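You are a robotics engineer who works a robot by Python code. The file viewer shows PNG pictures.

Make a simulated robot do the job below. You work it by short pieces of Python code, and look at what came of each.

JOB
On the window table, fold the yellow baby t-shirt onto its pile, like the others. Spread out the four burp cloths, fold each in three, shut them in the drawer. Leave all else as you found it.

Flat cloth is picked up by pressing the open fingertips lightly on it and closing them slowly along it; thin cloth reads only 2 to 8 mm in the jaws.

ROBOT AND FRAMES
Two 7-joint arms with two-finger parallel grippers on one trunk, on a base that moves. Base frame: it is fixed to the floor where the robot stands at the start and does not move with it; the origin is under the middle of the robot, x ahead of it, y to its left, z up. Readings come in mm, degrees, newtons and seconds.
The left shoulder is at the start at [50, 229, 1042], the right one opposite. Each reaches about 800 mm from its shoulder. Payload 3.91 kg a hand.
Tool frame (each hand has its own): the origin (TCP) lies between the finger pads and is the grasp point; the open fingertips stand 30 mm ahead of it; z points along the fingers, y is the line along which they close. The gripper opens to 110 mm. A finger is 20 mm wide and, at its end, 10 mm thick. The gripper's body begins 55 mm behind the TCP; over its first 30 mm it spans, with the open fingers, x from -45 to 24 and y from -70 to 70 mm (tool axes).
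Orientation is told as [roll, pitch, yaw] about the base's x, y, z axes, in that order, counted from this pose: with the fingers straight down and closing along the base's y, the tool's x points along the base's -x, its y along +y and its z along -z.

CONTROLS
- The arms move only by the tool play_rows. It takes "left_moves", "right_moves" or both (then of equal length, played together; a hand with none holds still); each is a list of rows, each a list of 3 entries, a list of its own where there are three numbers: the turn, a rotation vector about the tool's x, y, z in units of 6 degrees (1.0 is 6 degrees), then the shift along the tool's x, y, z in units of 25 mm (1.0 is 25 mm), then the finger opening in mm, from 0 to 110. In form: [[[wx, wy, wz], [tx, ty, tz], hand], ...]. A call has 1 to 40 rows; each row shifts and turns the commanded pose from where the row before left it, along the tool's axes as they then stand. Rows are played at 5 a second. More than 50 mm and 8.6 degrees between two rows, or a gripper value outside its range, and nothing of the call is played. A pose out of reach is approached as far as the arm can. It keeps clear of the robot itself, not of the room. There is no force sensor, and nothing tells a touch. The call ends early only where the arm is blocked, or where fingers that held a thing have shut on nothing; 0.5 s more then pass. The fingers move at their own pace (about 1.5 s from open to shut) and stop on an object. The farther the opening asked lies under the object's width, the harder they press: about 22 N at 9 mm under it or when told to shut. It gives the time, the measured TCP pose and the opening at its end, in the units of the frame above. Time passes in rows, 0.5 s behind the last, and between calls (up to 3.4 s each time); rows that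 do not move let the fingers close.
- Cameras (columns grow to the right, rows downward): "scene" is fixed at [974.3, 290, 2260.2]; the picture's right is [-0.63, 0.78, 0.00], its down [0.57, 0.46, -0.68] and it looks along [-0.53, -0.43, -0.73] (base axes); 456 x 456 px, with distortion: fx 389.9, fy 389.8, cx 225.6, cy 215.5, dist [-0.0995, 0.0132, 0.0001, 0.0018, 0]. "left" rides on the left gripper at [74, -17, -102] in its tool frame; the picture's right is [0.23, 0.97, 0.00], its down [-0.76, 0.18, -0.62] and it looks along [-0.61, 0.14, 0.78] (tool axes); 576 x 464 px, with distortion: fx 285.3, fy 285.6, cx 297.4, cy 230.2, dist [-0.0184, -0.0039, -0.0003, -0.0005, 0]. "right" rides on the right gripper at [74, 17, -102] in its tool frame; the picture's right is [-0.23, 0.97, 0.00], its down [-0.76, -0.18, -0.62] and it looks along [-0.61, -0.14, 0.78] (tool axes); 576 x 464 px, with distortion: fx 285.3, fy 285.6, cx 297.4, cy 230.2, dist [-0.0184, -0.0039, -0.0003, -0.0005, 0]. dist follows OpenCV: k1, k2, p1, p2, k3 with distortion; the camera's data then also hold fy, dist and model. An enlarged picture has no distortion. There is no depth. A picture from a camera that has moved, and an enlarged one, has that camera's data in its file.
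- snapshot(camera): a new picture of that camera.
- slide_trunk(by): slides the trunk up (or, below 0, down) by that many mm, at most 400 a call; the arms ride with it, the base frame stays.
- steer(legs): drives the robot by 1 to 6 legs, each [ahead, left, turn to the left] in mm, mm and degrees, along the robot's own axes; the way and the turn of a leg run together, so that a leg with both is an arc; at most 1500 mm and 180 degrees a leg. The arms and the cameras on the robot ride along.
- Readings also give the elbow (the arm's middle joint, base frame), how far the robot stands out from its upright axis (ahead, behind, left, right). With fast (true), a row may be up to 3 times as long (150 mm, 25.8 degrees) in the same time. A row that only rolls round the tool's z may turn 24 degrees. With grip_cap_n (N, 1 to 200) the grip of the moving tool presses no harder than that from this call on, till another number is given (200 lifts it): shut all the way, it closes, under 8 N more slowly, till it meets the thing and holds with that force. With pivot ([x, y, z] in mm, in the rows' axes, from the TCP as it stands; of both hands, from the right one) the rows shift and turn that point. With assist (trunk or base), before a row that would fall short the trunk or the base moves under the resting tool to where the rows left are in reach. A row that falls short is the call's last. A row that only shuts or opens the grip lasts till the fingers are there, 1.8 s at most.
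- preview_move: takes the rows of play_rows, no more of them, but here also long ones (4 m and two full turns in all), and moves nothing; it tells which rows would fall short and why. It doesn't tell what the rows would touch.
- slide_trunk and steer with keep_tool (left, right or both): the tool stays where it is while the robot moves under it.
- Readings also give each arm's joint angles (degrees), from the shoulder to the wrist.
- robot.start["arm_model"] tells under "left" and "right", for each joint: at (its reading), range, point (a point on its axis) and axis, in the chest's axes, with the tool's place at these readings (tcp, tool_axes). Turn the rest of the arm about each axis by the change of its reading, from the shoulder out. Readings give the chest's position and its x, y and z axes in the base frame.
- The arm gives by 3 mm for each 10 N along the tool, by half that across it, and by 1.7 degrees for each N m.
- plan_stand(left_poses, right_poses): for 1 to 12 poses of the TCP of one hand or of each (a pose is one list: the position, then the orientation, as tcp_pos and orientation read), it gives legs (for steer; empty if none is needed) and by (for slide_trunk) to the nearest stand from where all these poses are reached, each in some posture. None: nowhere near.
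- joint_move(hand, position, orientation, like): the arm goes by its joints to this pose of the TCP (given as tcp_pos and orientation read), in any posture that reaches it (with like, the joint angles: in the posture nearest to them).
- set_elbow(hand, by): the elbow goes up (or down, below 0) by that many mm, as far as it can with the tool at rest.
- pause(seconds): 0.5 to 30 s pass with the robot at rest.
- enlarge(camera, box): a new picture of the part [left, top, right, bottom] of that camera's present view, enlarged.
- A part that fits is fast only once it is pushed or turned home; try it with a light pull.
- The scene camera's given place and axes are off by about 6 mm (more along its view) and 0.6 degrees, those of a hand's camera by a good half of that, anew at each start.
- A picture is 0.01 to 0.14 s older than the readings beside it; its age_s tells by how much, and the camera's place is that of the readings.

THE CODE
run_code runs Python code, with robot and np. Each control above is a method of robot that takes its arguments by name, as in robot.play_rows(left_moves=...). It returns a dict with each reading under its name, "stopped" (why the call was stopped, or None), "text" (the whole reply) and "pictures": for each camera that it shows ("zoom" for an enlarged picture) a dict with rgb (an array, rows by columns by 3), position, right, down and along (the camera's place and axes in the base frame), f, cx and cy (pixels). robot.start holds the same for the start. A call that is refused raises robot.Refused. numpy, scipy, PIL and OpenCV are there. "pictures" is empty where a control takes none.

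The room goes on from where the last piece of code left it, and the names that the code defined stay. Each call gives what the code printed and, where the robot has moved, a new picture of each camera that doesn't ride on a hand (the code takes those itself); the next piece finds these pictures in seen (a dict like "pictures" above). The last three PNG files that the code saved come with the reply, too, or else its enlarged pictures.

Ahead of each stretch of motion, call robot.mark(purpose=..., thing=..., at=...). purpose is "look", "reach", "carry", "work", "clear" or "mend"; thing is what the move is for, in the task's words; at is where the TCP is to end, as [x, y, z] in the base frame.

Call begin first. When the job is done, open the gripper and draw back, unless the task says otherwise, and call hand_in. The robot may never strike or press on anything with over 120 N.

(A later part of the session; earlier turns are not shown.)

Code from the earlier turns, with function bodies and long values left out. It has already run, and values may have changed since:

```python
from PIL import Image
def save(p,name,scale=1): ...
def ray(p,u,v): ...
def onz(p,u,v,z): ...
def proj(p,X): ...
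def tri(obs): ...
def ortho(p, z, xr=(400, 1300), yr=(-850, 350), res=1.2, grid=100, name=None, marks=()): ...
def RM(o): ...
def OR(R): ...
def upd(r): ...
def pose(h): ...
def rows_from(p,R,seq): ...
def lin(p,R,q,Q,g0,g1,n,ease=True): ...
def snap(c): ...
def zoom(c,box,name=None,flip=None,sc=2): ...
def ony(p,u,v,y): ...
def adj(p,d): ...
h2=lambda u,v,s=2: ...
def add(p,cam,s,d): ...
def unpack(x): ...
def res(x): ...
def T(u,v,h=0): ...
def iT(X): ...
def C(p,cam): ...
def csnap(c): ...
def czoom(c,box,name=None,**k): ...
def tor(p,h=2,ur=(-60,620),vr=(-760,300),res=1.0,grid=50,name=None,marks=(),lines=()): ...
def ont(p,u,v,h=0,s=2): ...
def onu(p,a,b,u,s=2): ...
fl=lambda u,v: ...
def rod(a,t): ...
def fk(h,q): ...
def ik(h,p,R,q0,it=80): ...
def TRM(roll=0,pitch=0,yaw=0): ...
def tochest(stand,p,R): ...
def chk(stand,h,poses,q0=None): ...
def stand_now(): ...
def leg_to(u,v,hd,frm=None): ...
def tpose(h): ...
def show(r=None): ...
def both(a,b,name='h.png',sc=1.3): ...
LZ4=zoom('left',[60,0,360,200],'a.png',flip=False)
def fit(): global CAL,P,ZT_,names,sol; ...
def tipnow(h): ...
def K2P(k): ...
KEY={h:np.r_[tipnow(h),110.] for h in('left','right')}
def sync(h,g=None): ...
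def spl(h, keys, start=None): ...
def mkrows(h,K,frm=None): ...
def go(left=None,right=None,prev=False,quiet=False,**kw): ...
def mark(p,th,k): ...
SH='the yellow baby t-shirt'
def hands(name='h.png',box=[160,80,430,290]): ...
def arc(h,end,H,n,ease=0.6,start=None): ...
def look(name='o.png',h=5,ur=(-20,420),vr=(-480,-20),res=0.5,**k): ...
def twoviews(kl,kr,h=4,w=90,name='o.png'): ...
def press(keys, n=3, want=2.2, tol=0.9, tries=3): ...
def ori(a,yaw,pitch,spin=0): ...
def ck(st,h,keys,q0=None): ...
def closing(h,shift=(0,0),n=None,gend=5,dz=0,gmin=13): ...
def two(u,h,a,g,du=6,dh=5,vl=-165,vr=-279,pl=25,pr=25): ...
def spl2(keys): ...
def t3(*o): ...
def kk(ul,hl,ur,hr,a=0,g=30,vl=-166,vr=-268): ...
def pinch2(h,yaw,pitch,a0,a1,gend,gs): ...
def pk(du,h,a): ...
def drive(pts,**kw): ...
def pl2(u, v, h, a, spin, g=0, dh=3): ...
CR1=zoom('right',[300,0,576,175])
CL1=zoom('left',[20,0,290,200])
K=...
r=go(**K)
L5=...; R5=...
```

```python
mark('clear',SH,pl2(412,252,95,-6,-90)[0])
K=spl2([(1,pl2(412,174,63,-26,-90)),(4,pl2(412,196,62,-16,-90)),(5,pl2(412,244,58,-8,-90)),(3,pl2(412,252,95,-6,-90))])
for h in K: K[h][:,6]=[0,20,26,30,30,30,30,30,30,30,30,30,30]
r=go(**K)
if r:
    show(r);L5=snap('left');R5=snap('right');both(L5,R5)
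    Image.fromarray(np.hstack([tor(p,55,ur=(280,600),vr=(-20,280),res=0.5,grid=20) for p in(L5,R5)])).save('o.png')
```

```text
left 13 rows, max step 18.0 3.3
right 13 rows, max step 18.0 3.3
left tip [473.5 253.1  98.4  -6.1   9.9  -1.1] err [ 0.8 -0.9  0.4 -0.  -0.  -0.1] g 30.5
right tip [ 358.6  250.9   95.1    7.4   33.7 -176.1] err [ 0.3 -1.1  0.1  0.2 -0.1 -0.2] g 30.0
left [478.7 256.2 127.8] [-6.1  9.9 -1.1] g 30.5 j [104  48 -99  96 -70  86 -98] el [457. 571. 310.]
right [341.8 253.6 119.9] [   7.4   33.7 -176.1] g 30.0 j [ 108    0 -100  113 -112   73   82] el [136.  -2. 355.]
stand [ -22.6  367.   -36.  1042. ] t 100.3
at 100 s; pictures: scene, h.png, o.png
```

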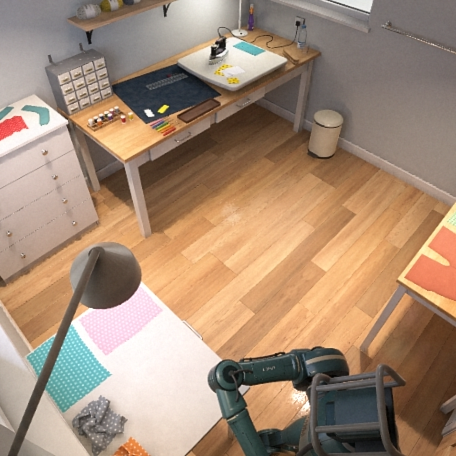

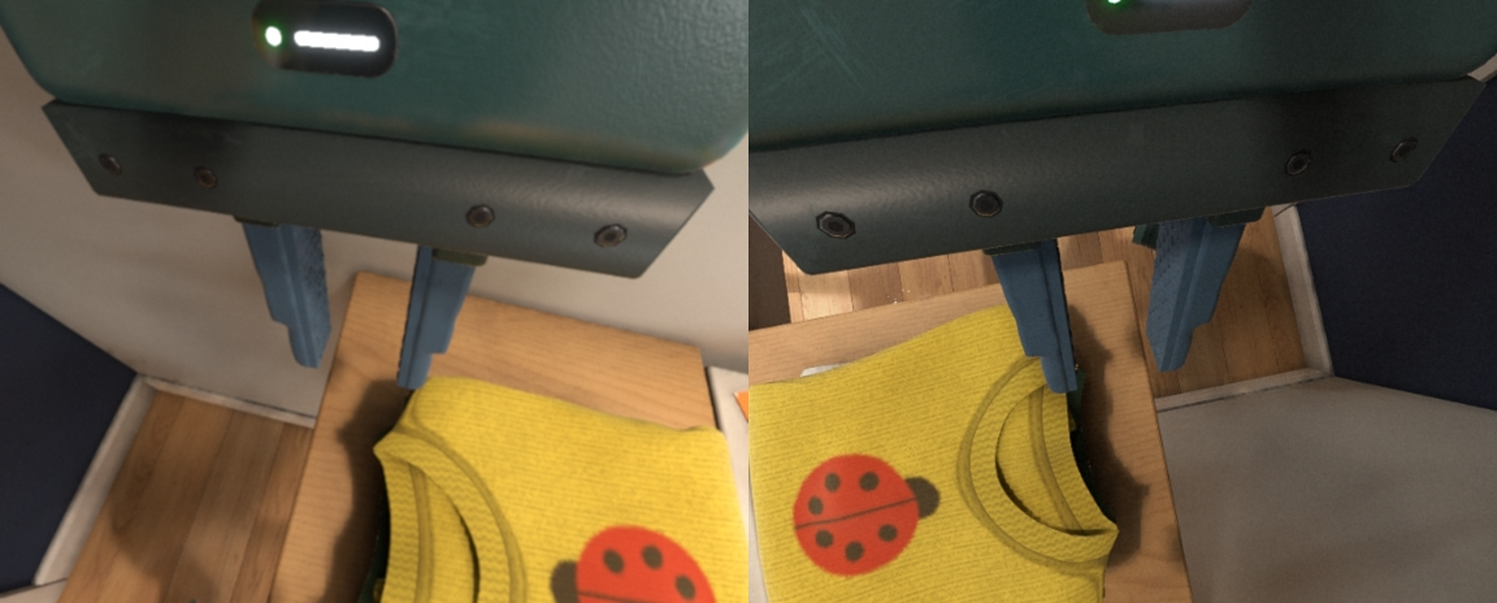

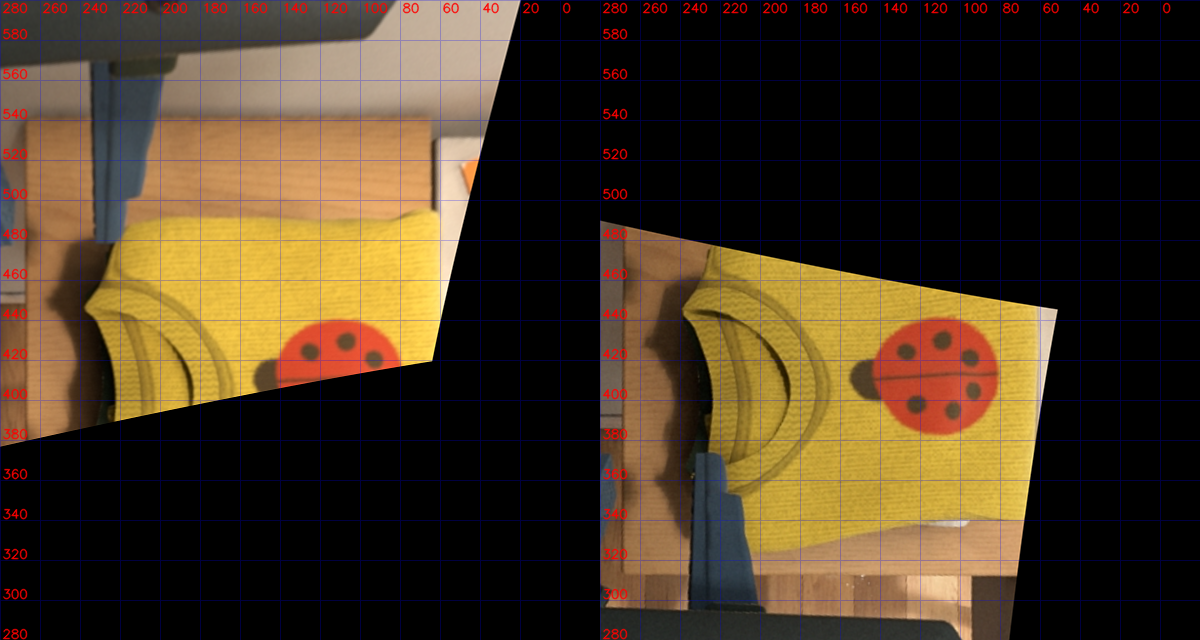

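```python
tor(CR1,8,ur=(370,590),vr=(-400,20),res=0.3,grid=20,name='o.png')
tor(CL1,8,ur=(370,590),vr=(-400,20),res=0.3,grid=20,name='o2.png')
tor(LZ4,8,ur=(370,590),vr=(-400,20),res=0.3,grid=20,name='o3.png');
```

```text
at 100 s; pictures: o.png, o2.png, o3.png
```

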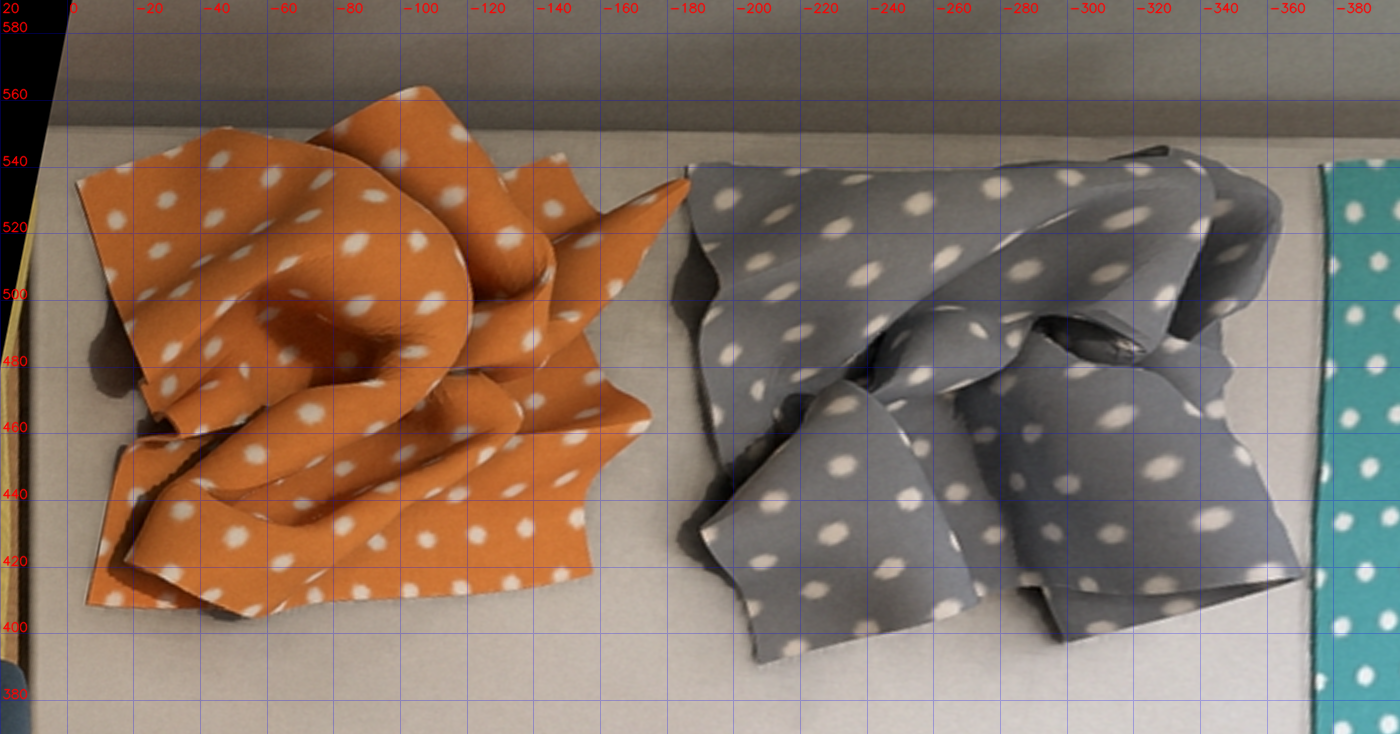

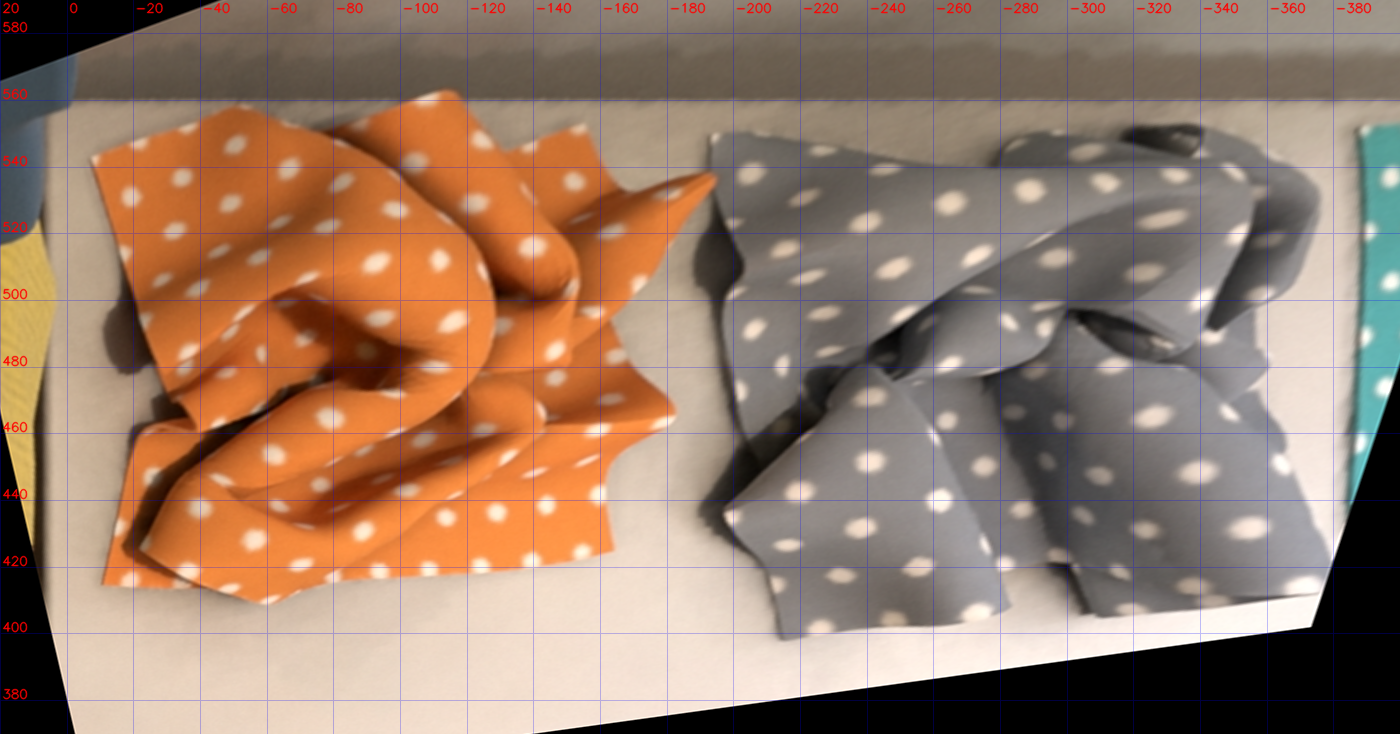

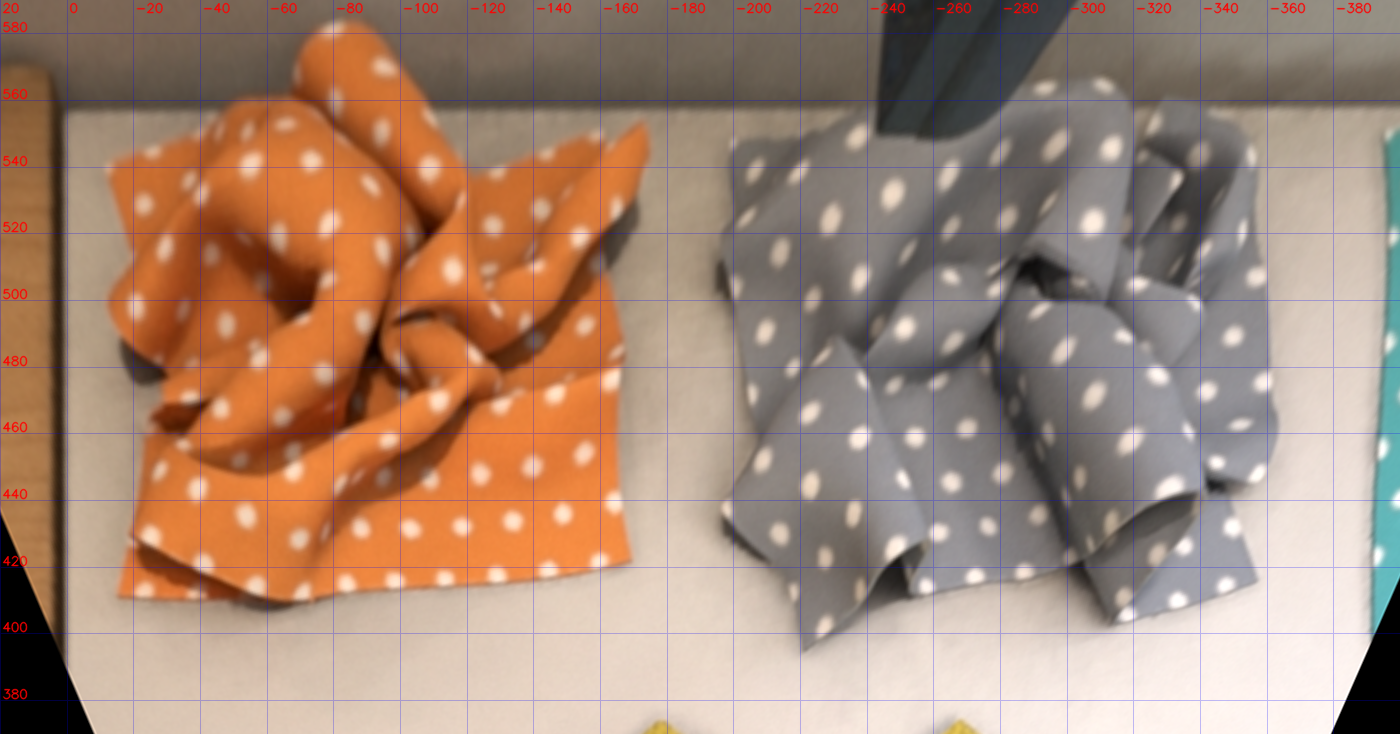

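```python
def rel(x,y,h,roll,pitch,yaw,g,st=None):
    s=stand_now() if st is None else st;a=np.radians(s[2])
    return [s[0]+x*np.cos(a)-y*np.sin(a),s[1]+x*np.sin(a)+y*np.cos(a),h,roll,pitch,yaw+s[2],g]
kl=rel(470,130,170,0,-12,0,28);kr=rel(470,-130,170,0,-12,0,28);print(kl,kr)
mark('clear',SH,kl)
Kl=spl('left',[(8,[462,262,160,-3,4,-10,30]),(14,kl)])
Kr=spl('right',[(4,[340,225,140,5,30,-160,30]),(7,[296,70,170,2,14,-108,30]),(11,kr)])
r=go(left=Kl,right=Kr)
if r:
    show(r);L6=snap('left');R6=snap('right');both(L6,R6);zoom('right',[300,20,576,280],'z.png')
```

```text
[np.float64(433.96251791304786), np.float64(195.6346308803169), 170, 0, -12, np.float64(-36.04), 28] [np.float64(280.99154146458756), np.float64(-14.603045011528394), 170, 0, -12, np.float64(-36.04), 28]
left 22 rows, max step 11.5 2.9
right 22 rows, max step 29.4 9.3
Traceback (most recent call last):
  File "code47", line 9, in <module>
    r=go(left=Kl,right=Kr)
  File "code15", line 38, in go
    r=upd(robot.play_rows(**args,**kw))
          ~~~~~~~~~~~~~~~^^^^^^^^^^^^^
Refused: row 8 steps farther than a row can; nothing moved
at 100 s; pictures: scene
```

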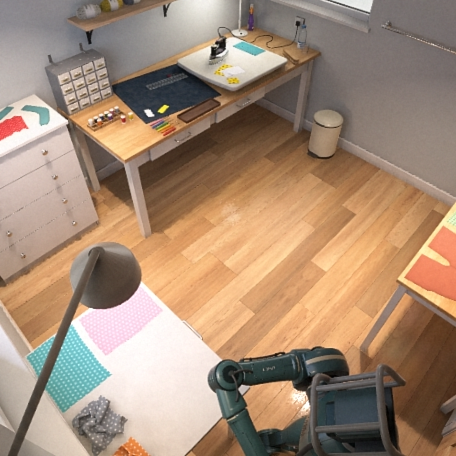

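```python
def retime(Ks,lt=46,lw=8.2):
    for it in range(4):
        n=len(next(iter(Ks.values())));c=np.ones(n);bad=False
        for h,K in Ks.items():
            rows=mkrows(h,K)[0]
            a=np.array([max(np.linalg.norm(r[1])*25/lt,np.linalg.norm(r[0])*6/lw) for r in rows]);c=np.maximum(c,a);bad|=a.max()>1.03
        if not bad: break
        s=np.r_[0,np.cumsum(c)];m=int(np.ceil(s[-1]));t=np.interp(np.linspace(0,s[-1],m+1)[1:],s,np.arange(n+1))
        Ks={h:np.stack([np.interp(t,np.arange(n+1),np.r_[KEY[h][j],K[:,j]]) for j in range(7)],1) for h,K in Ks.items()}
    return Ks
_go=go
def go(left=None,right=None,**kw):
    Ks={h:np.array(K,float) for h,K in(('left',left),('right',right)) if K is not None}
    n=max(len(K) for K in Ks.values());Ks={h:np.vstack([K]+[K[-1:]]*(n-len(K))) for h,K in Ks.items()}
    return _go(**retime(Ks),**kw)
r=go(left=Kl,right=Kr)
if r:
    show(r);L6=snap('left');R6=snap('right');both(L6,R6);zoom('right',[300,20,576,280],'z.png')
```

```text
left 23 rows, max step 11.3 2.7
right 23 rows, max step 27.5 8.1
left tip [435.2 194.7 169.5  -0.1 -11.8 -35.8] err [ 1.2 -1.  -0.5 -0.1  0.2  0.2] g 27.6
right tip [281.4 -15.6 169.8   0.1 -12.  -36.1] err [ 0.4 -1.  -0.2  0.1  0.  -0.1] g 26.9
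left [430.2 198.3 198.9] [ -0.1 -11.8 -35.8] g 27.6 j [ 113   36  -95  104  -81   89 -113] el [448. 517. 360.]
right [276.4 -12.  199.1] [  0.1 -12.  -36.1] g 26.9 j [ 105   37  -86  104  -86   95 -113] el [ -15. -131.  330.]
stand [ -22.5  367.   -36.  1042. ] t 105.2
at 105 s; pictures: scene, h.png, z.png
```

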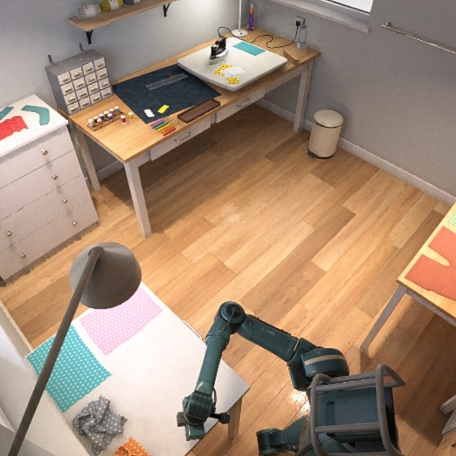

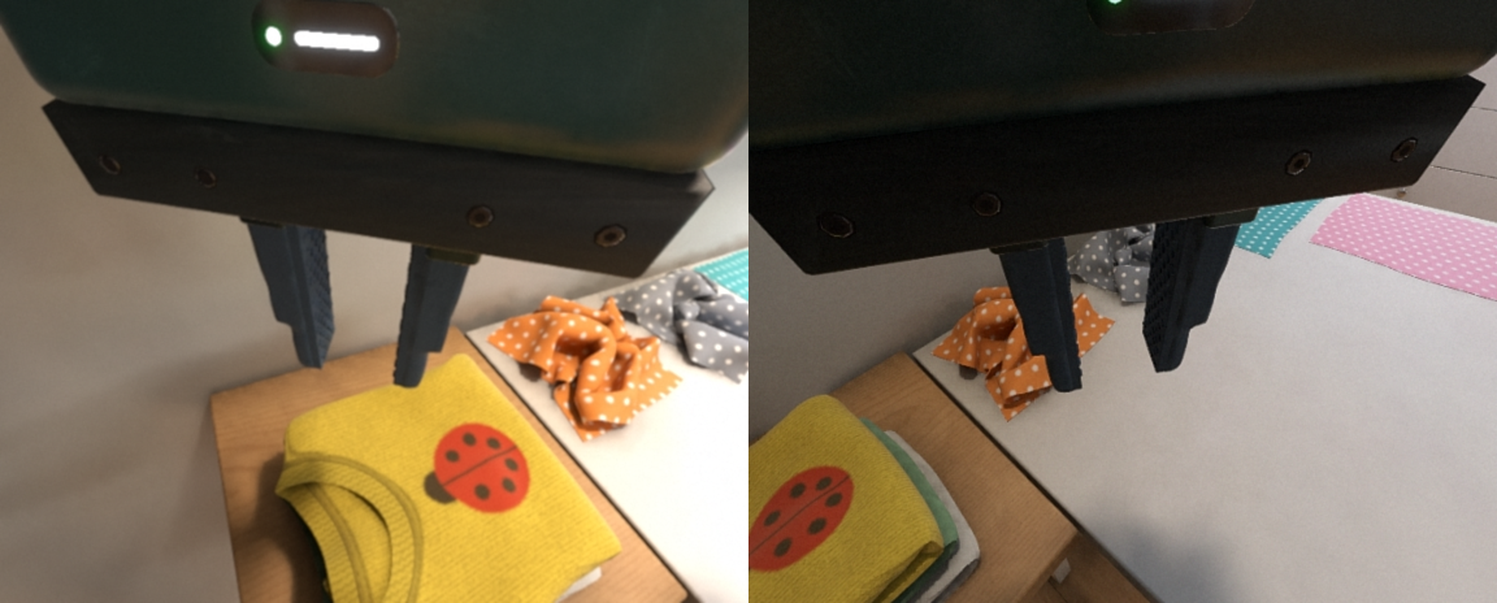

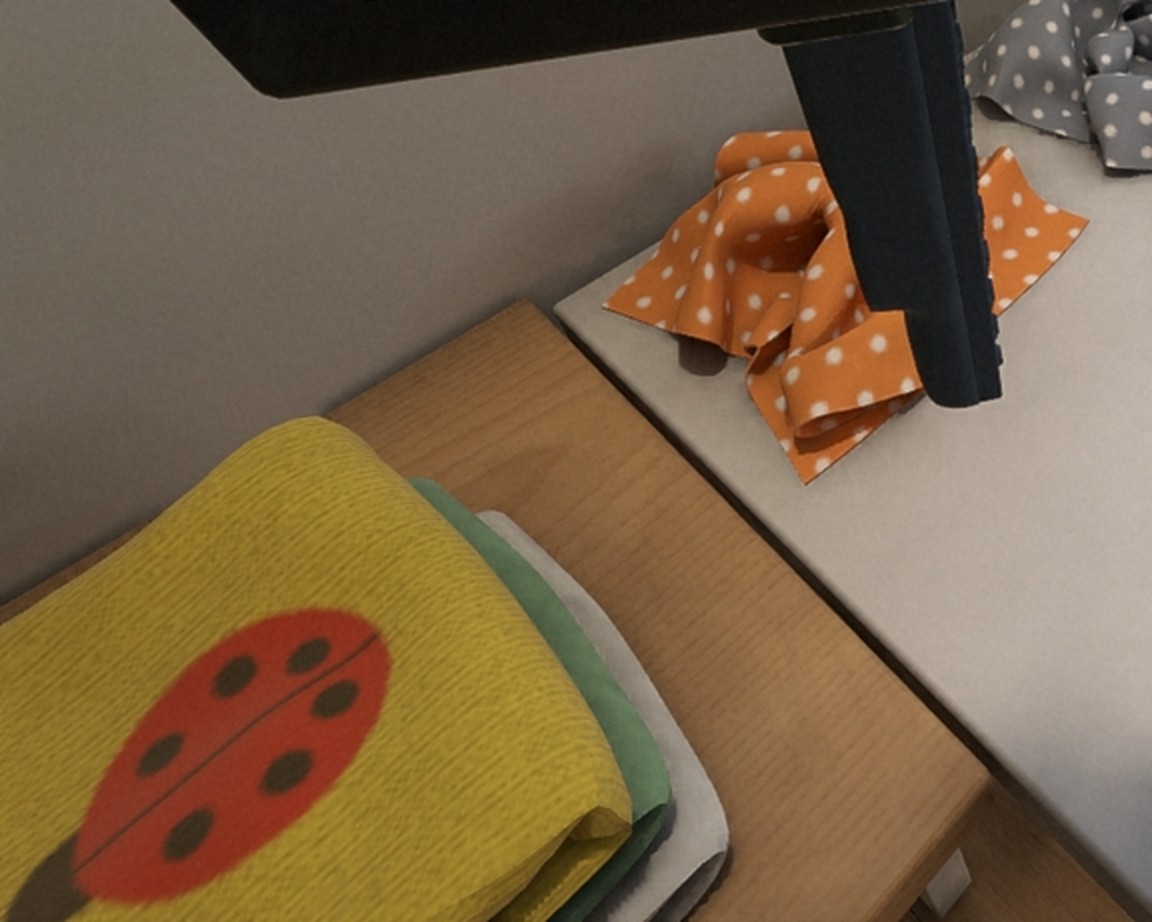

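```python
f2=lambda p,x,y,off=0:(p,575-((x-off+0.5)/1.3-0.5),463-((y+0.5)/1.3-0.5))
for n,a,b in[('spot near fold',(509,466),(835,501)),('spot head',(483,492),(817,527)),('far spot',(453,456),(772,523)),('fold near corner',(620,552),(943,548))]:
    X,e=tri([f2(L6,*a),f2(R6,*b,749)]);print(n,iT(X),e)
Image.fromarray(np.hstack([tor(L6,62,ur=(280,600),vr=(-20,280),res=0.5,grid=20,lines=[[(346,65),(484,70),(488,218),(453,236),(366,234),(342,212),(346,65)]])])).save('o.png')
```

```text
spot near fold [404.4 102.   61.7] [2.1, 2.1]
spot head [403.1 118.8  50.2] [1.0, 1.0]
far spot [422.  131.9  61.3] [3.5, 3.5]
fold near corner [340.7  70.9  50.4] [4.8, 4.8]
at 105 s; pictures: o.png
```

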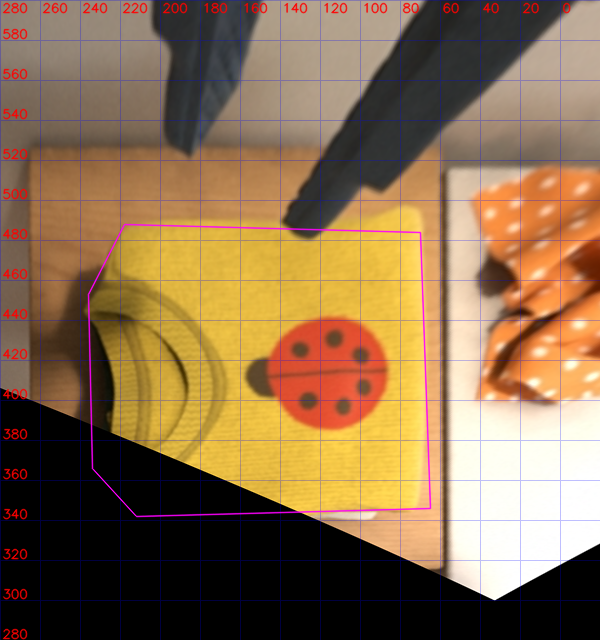

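```python
BC='the burp cloths'
robot.mark(purpose='reach',thing='the grey burp cloth',at=T(184,-100,200).tolist())
r=drive([(-282,280,-20),(-286,-235,0)])
L7=snap('left');R7=snap('right');both(L7,R7)
GZ=czoom('scene',[55,380,165,456],'z.png')
```

```text
left [185.5 -96.1 199.4] [ -0.1 -11.8   0.3] g 27.6 j [ 113   36  -95  104  -81   89 -113] el [ 13. 171. 360.]
right [ 184.9 -356.3  199.2] [  0.1 -11.9  -0.1] g 26.9 j [ 105   37  -86  104  -86   95 -113] el [  19. -624.  330.]
stand [-281.2 -221.7   -0.1 1042. ] t 112.1
at 112 s; pictures: scene, h.png, z.png
```

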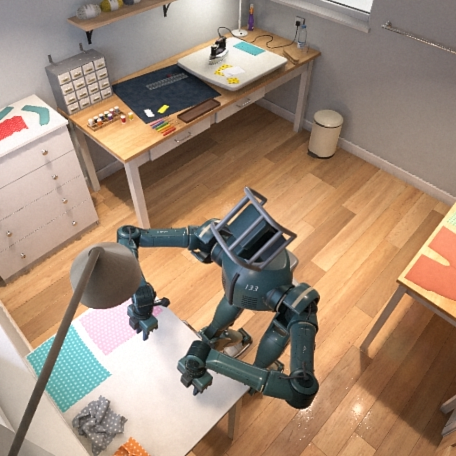

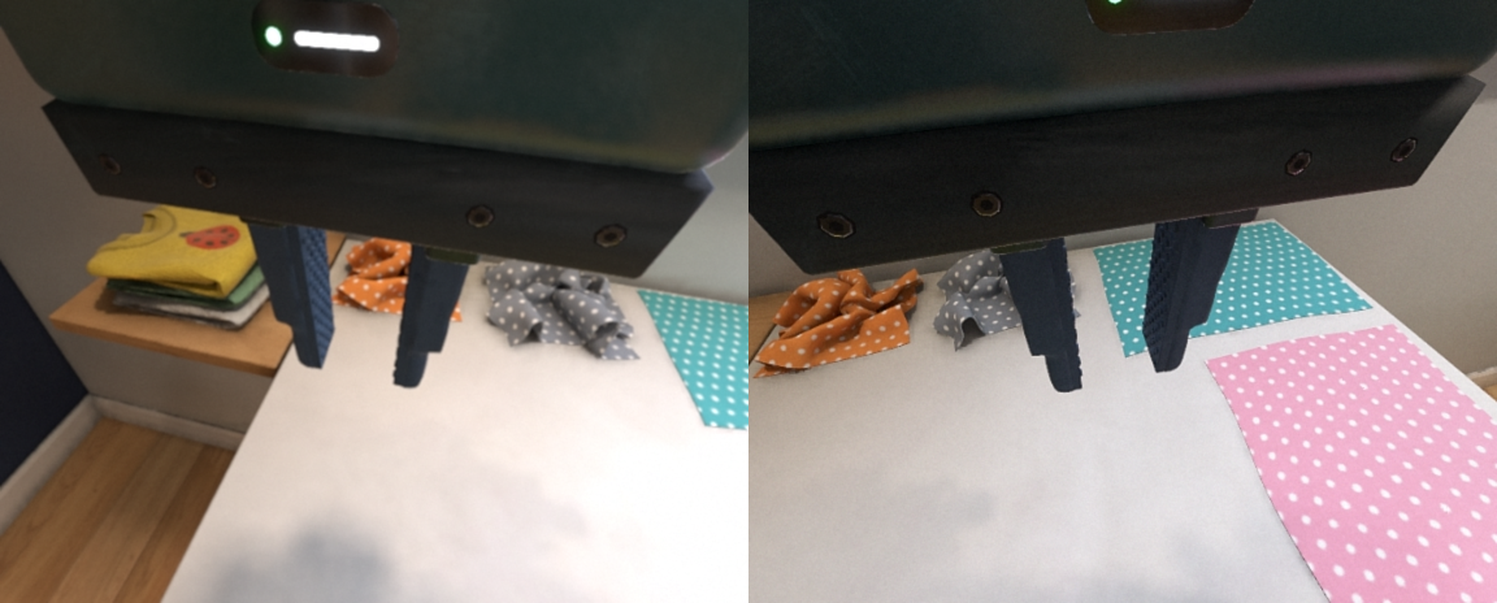

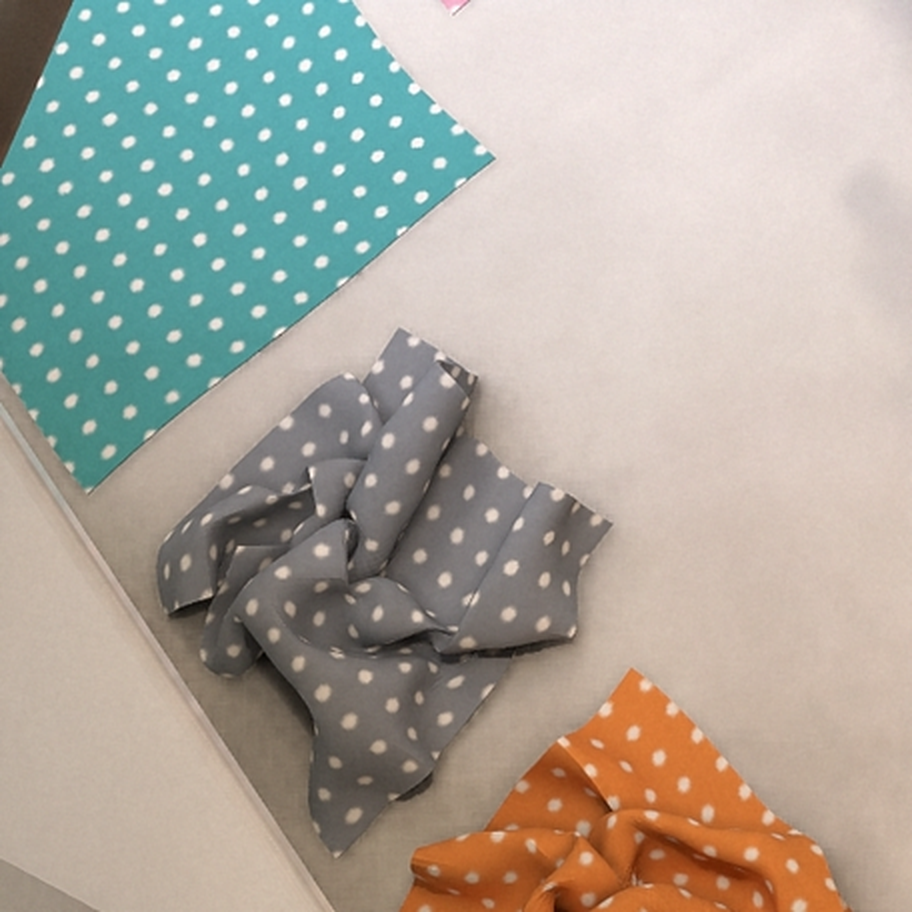

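```python
PZ=zoom('left',[355,200,525,330],'a.png');GL=zoom('left',[70,170,215,275],'b.png',flip=False);GR_=zoom('right',[300,170,450,280],'c.png',flip=False)
```

```text
at 112 s; pictures: a.png, b.png, c.png
```

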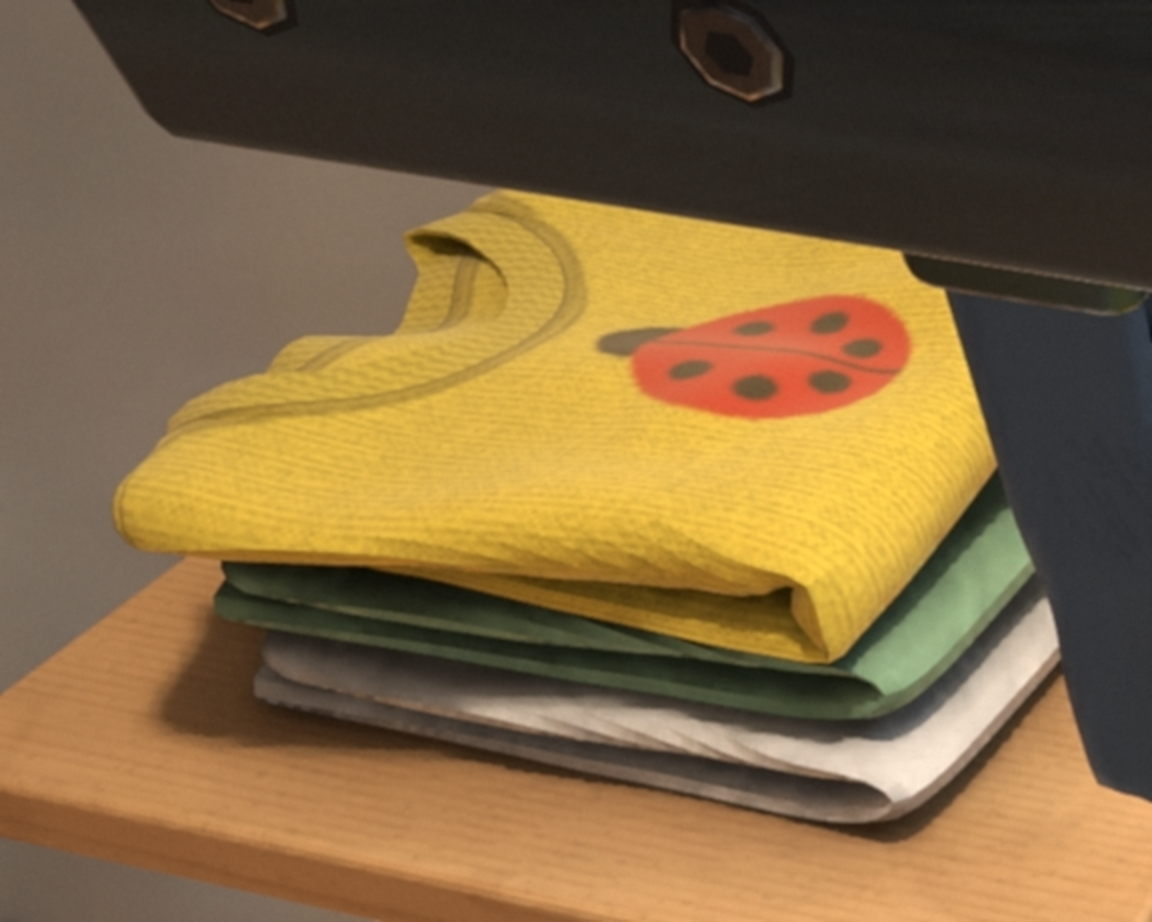

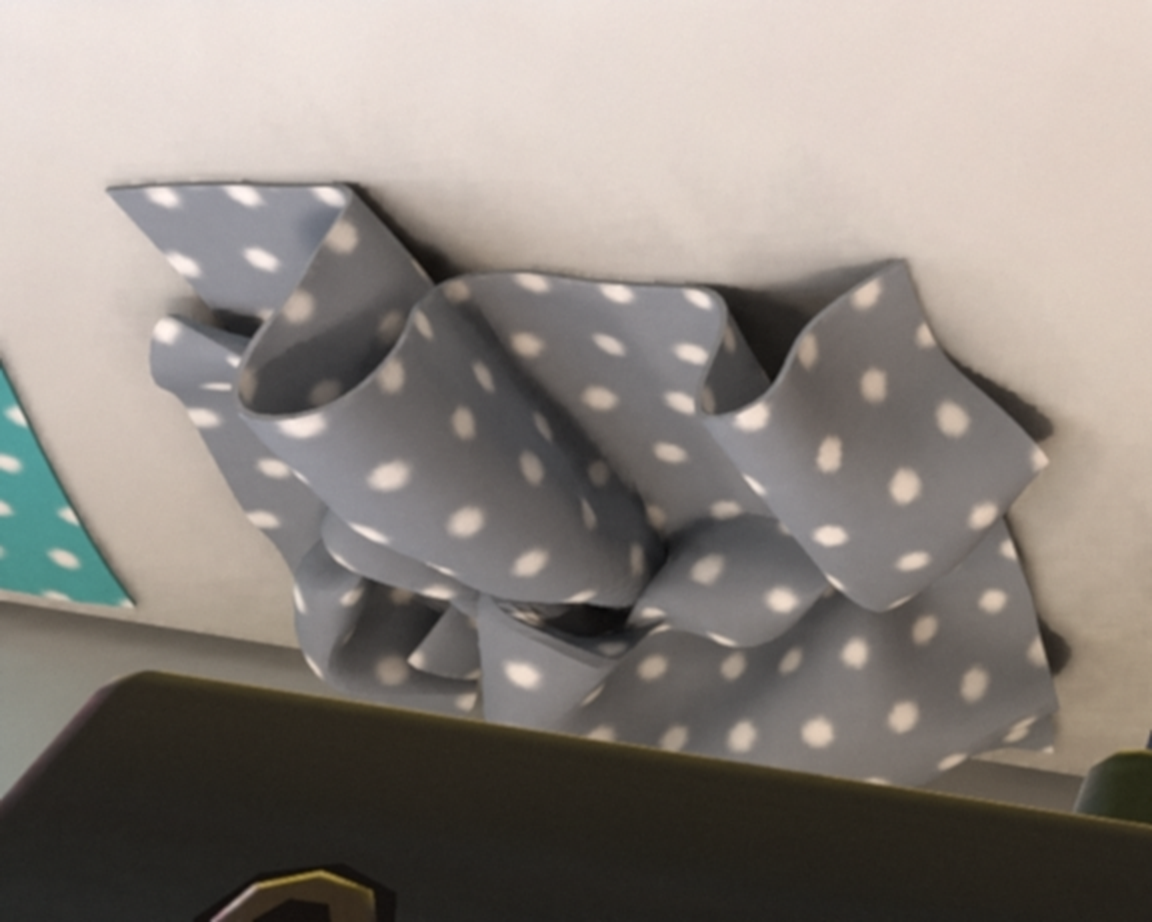

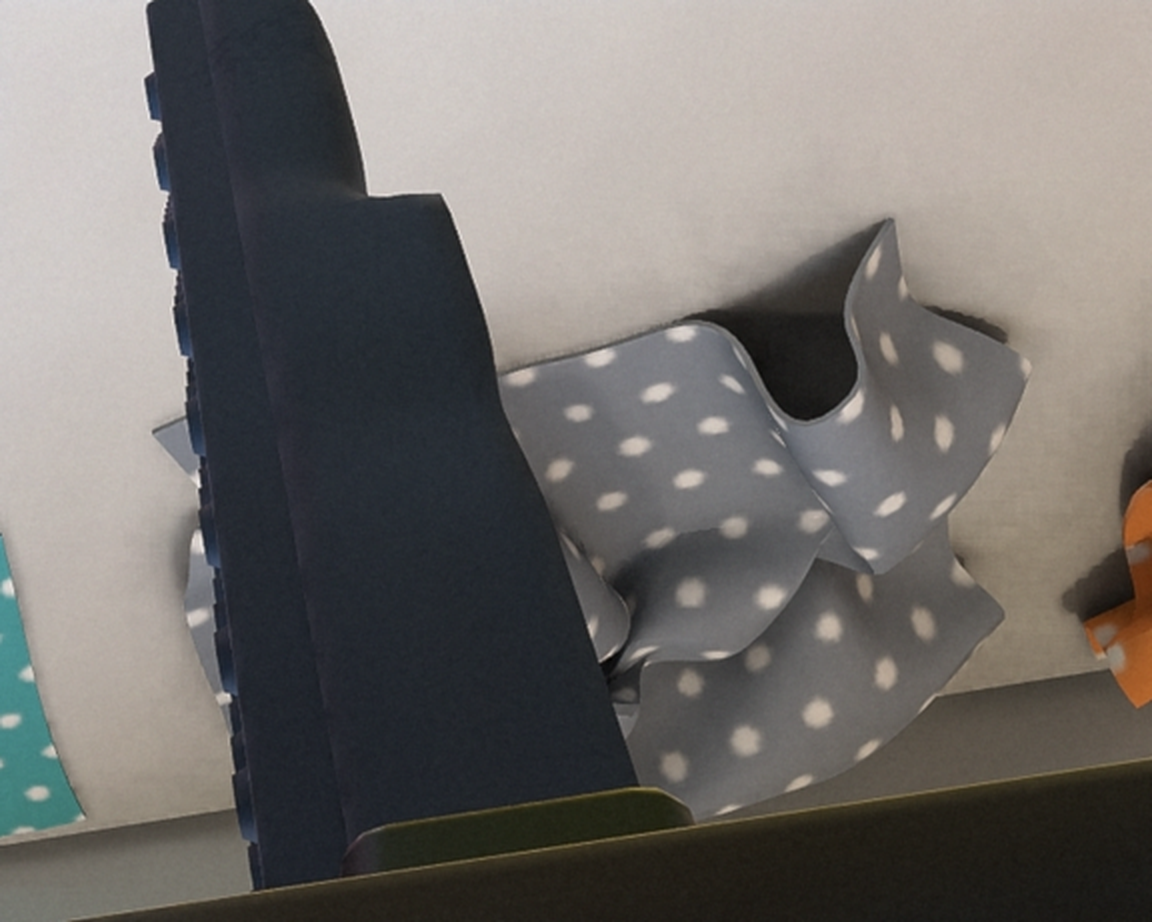

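```python
GC='the grey burp cloth'
kr=[425,-368,22,0,-32,12,20];kl=[395,-200,45,0,-32,0,24]
mark('reach',GC,kr)
r=go(left=spl('left',[(10,kl)]),right=spl('right',[(7,[385,-372,62,0,-28,9,22]),(3,kr)]))
if r:
    show(r);twoviews([410,-228,0,0,-32,0,24],[425,-348,0,0,-32,12,20],h=1,w=60);both(snap('left'),snap('right'))
```

```text
left 10 rows, max step 31.6 2.5
right 10 rows, max step 41.6 3.5
left tip [ 394.8 -199.6   45.3    0.1  -31.8   -0. ] err [-0.2  0.4  0.3  0.1  0.2 -0. ] g 24.5
right tip [ 424.7 -368.4   21.9   -0.2  -32.1   12.3] err [-0.3 -0.4 -0.1 -0.2 -0.1  0.3] g 21.1
left [ 379.  -199.6   70.8] [  0.1 -31.8  -0. ] g 24.5 j [  94    7 -104   60 -108   63 -119] el [ 80.  21. 277.]
right [ 409.1 -371.7   47.3] [ -0.2 -32.1  12.3] g 21.1 j [  85   23  -91   61 -108   56 -149] el [  61. -558.  236.]
stand [-281.2 -221.8   -0.1 1042. ] t 114.9
at 115 s; pictures: scene, o.png, h.png
```

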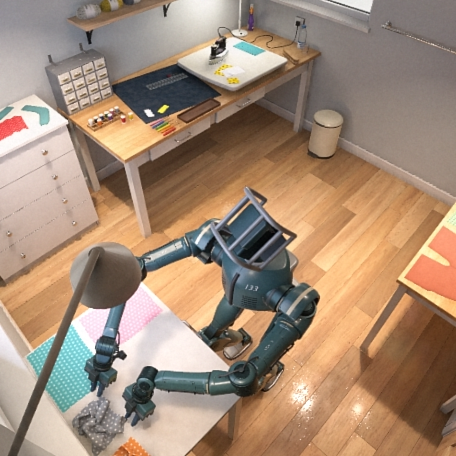

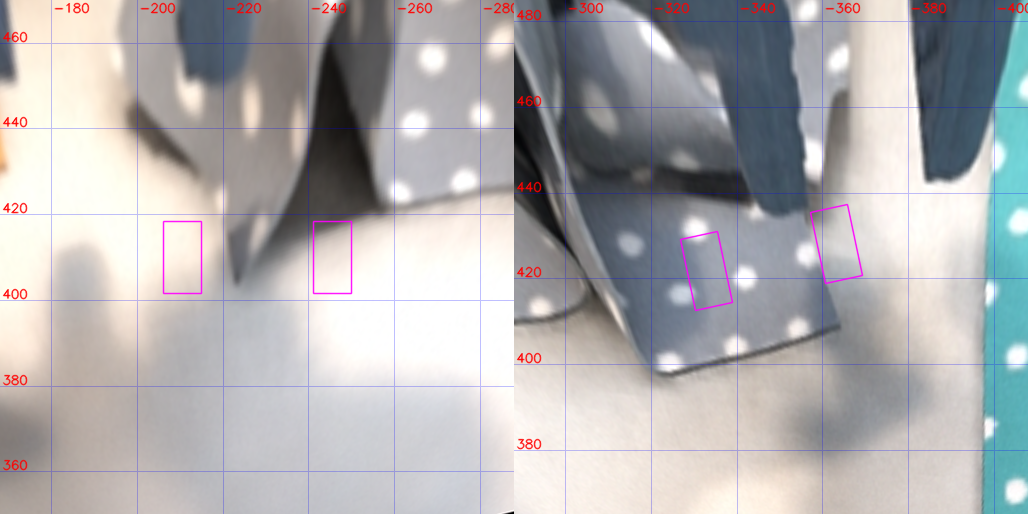

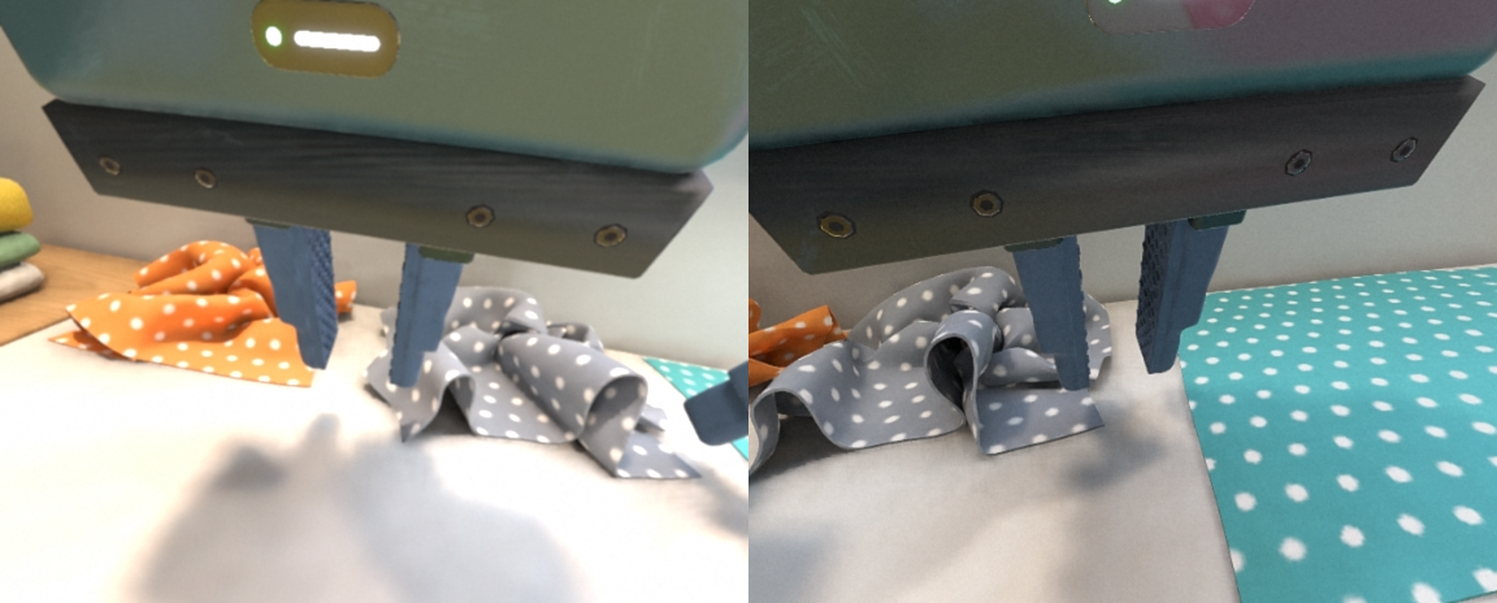

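```python
kr=[428,-345,1,0,-32,12,21];KEY['right'][6]=21
mark('reach',GC,kr)
go(right=spl('right',[(3,[427,-348,9,0,-32,12,21])]),quiet=True)
press(dict(right=kr),n=2,want=2.0)
mark('work',GC,kr)
r=go(right=closing('right',(-1.5,7),2,3),quiet=True)
hands();
```

```text
right tip [ 427.1 -348.3    9.2   -0.1  -32.1   12.2] err [ 0.1 -0.3  0.2 -0.1 -0.1  0.2] g 21.1
right tip [ 428.3 -345.6    3.3   -0.2  -32.3   12.3] err [ 0.3 -0.6  2.3 -0.2 -0.3  0.3] g 21.1
right tip [ 426.9 -337.6    3.     0.   -32.3   12.2] err [ 0.4  0.4  2.   0.  -0.3  0.2] g 0.0
at 119 s; pictures: scene, h.png
```

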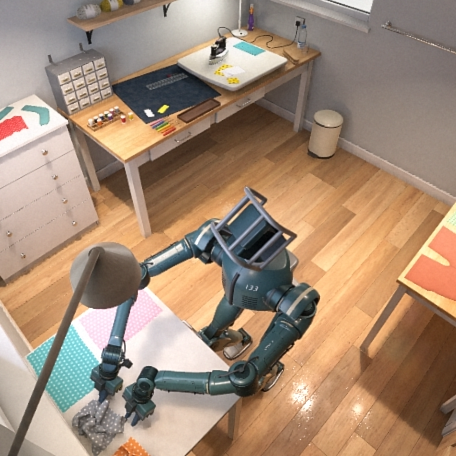

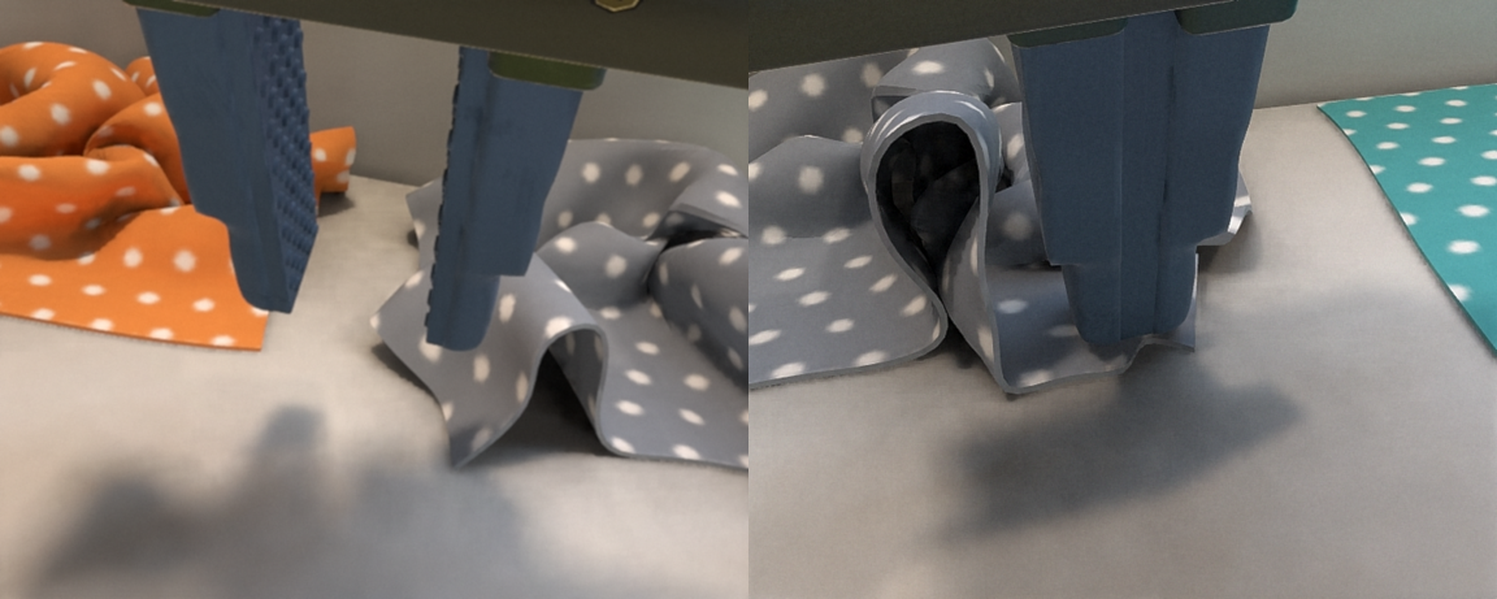

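```python
a=zoom('right',[230,100,360,210],'a.png');tor(a,-1.5,ur=(390,460),vr=(-385,-295),res=0.12,grid=10,name='o.png')
b=zoom('left',[0,60,200,220],'b.png')
```

```text
at 119 s; pictures: a.png, o.png, b.png
```

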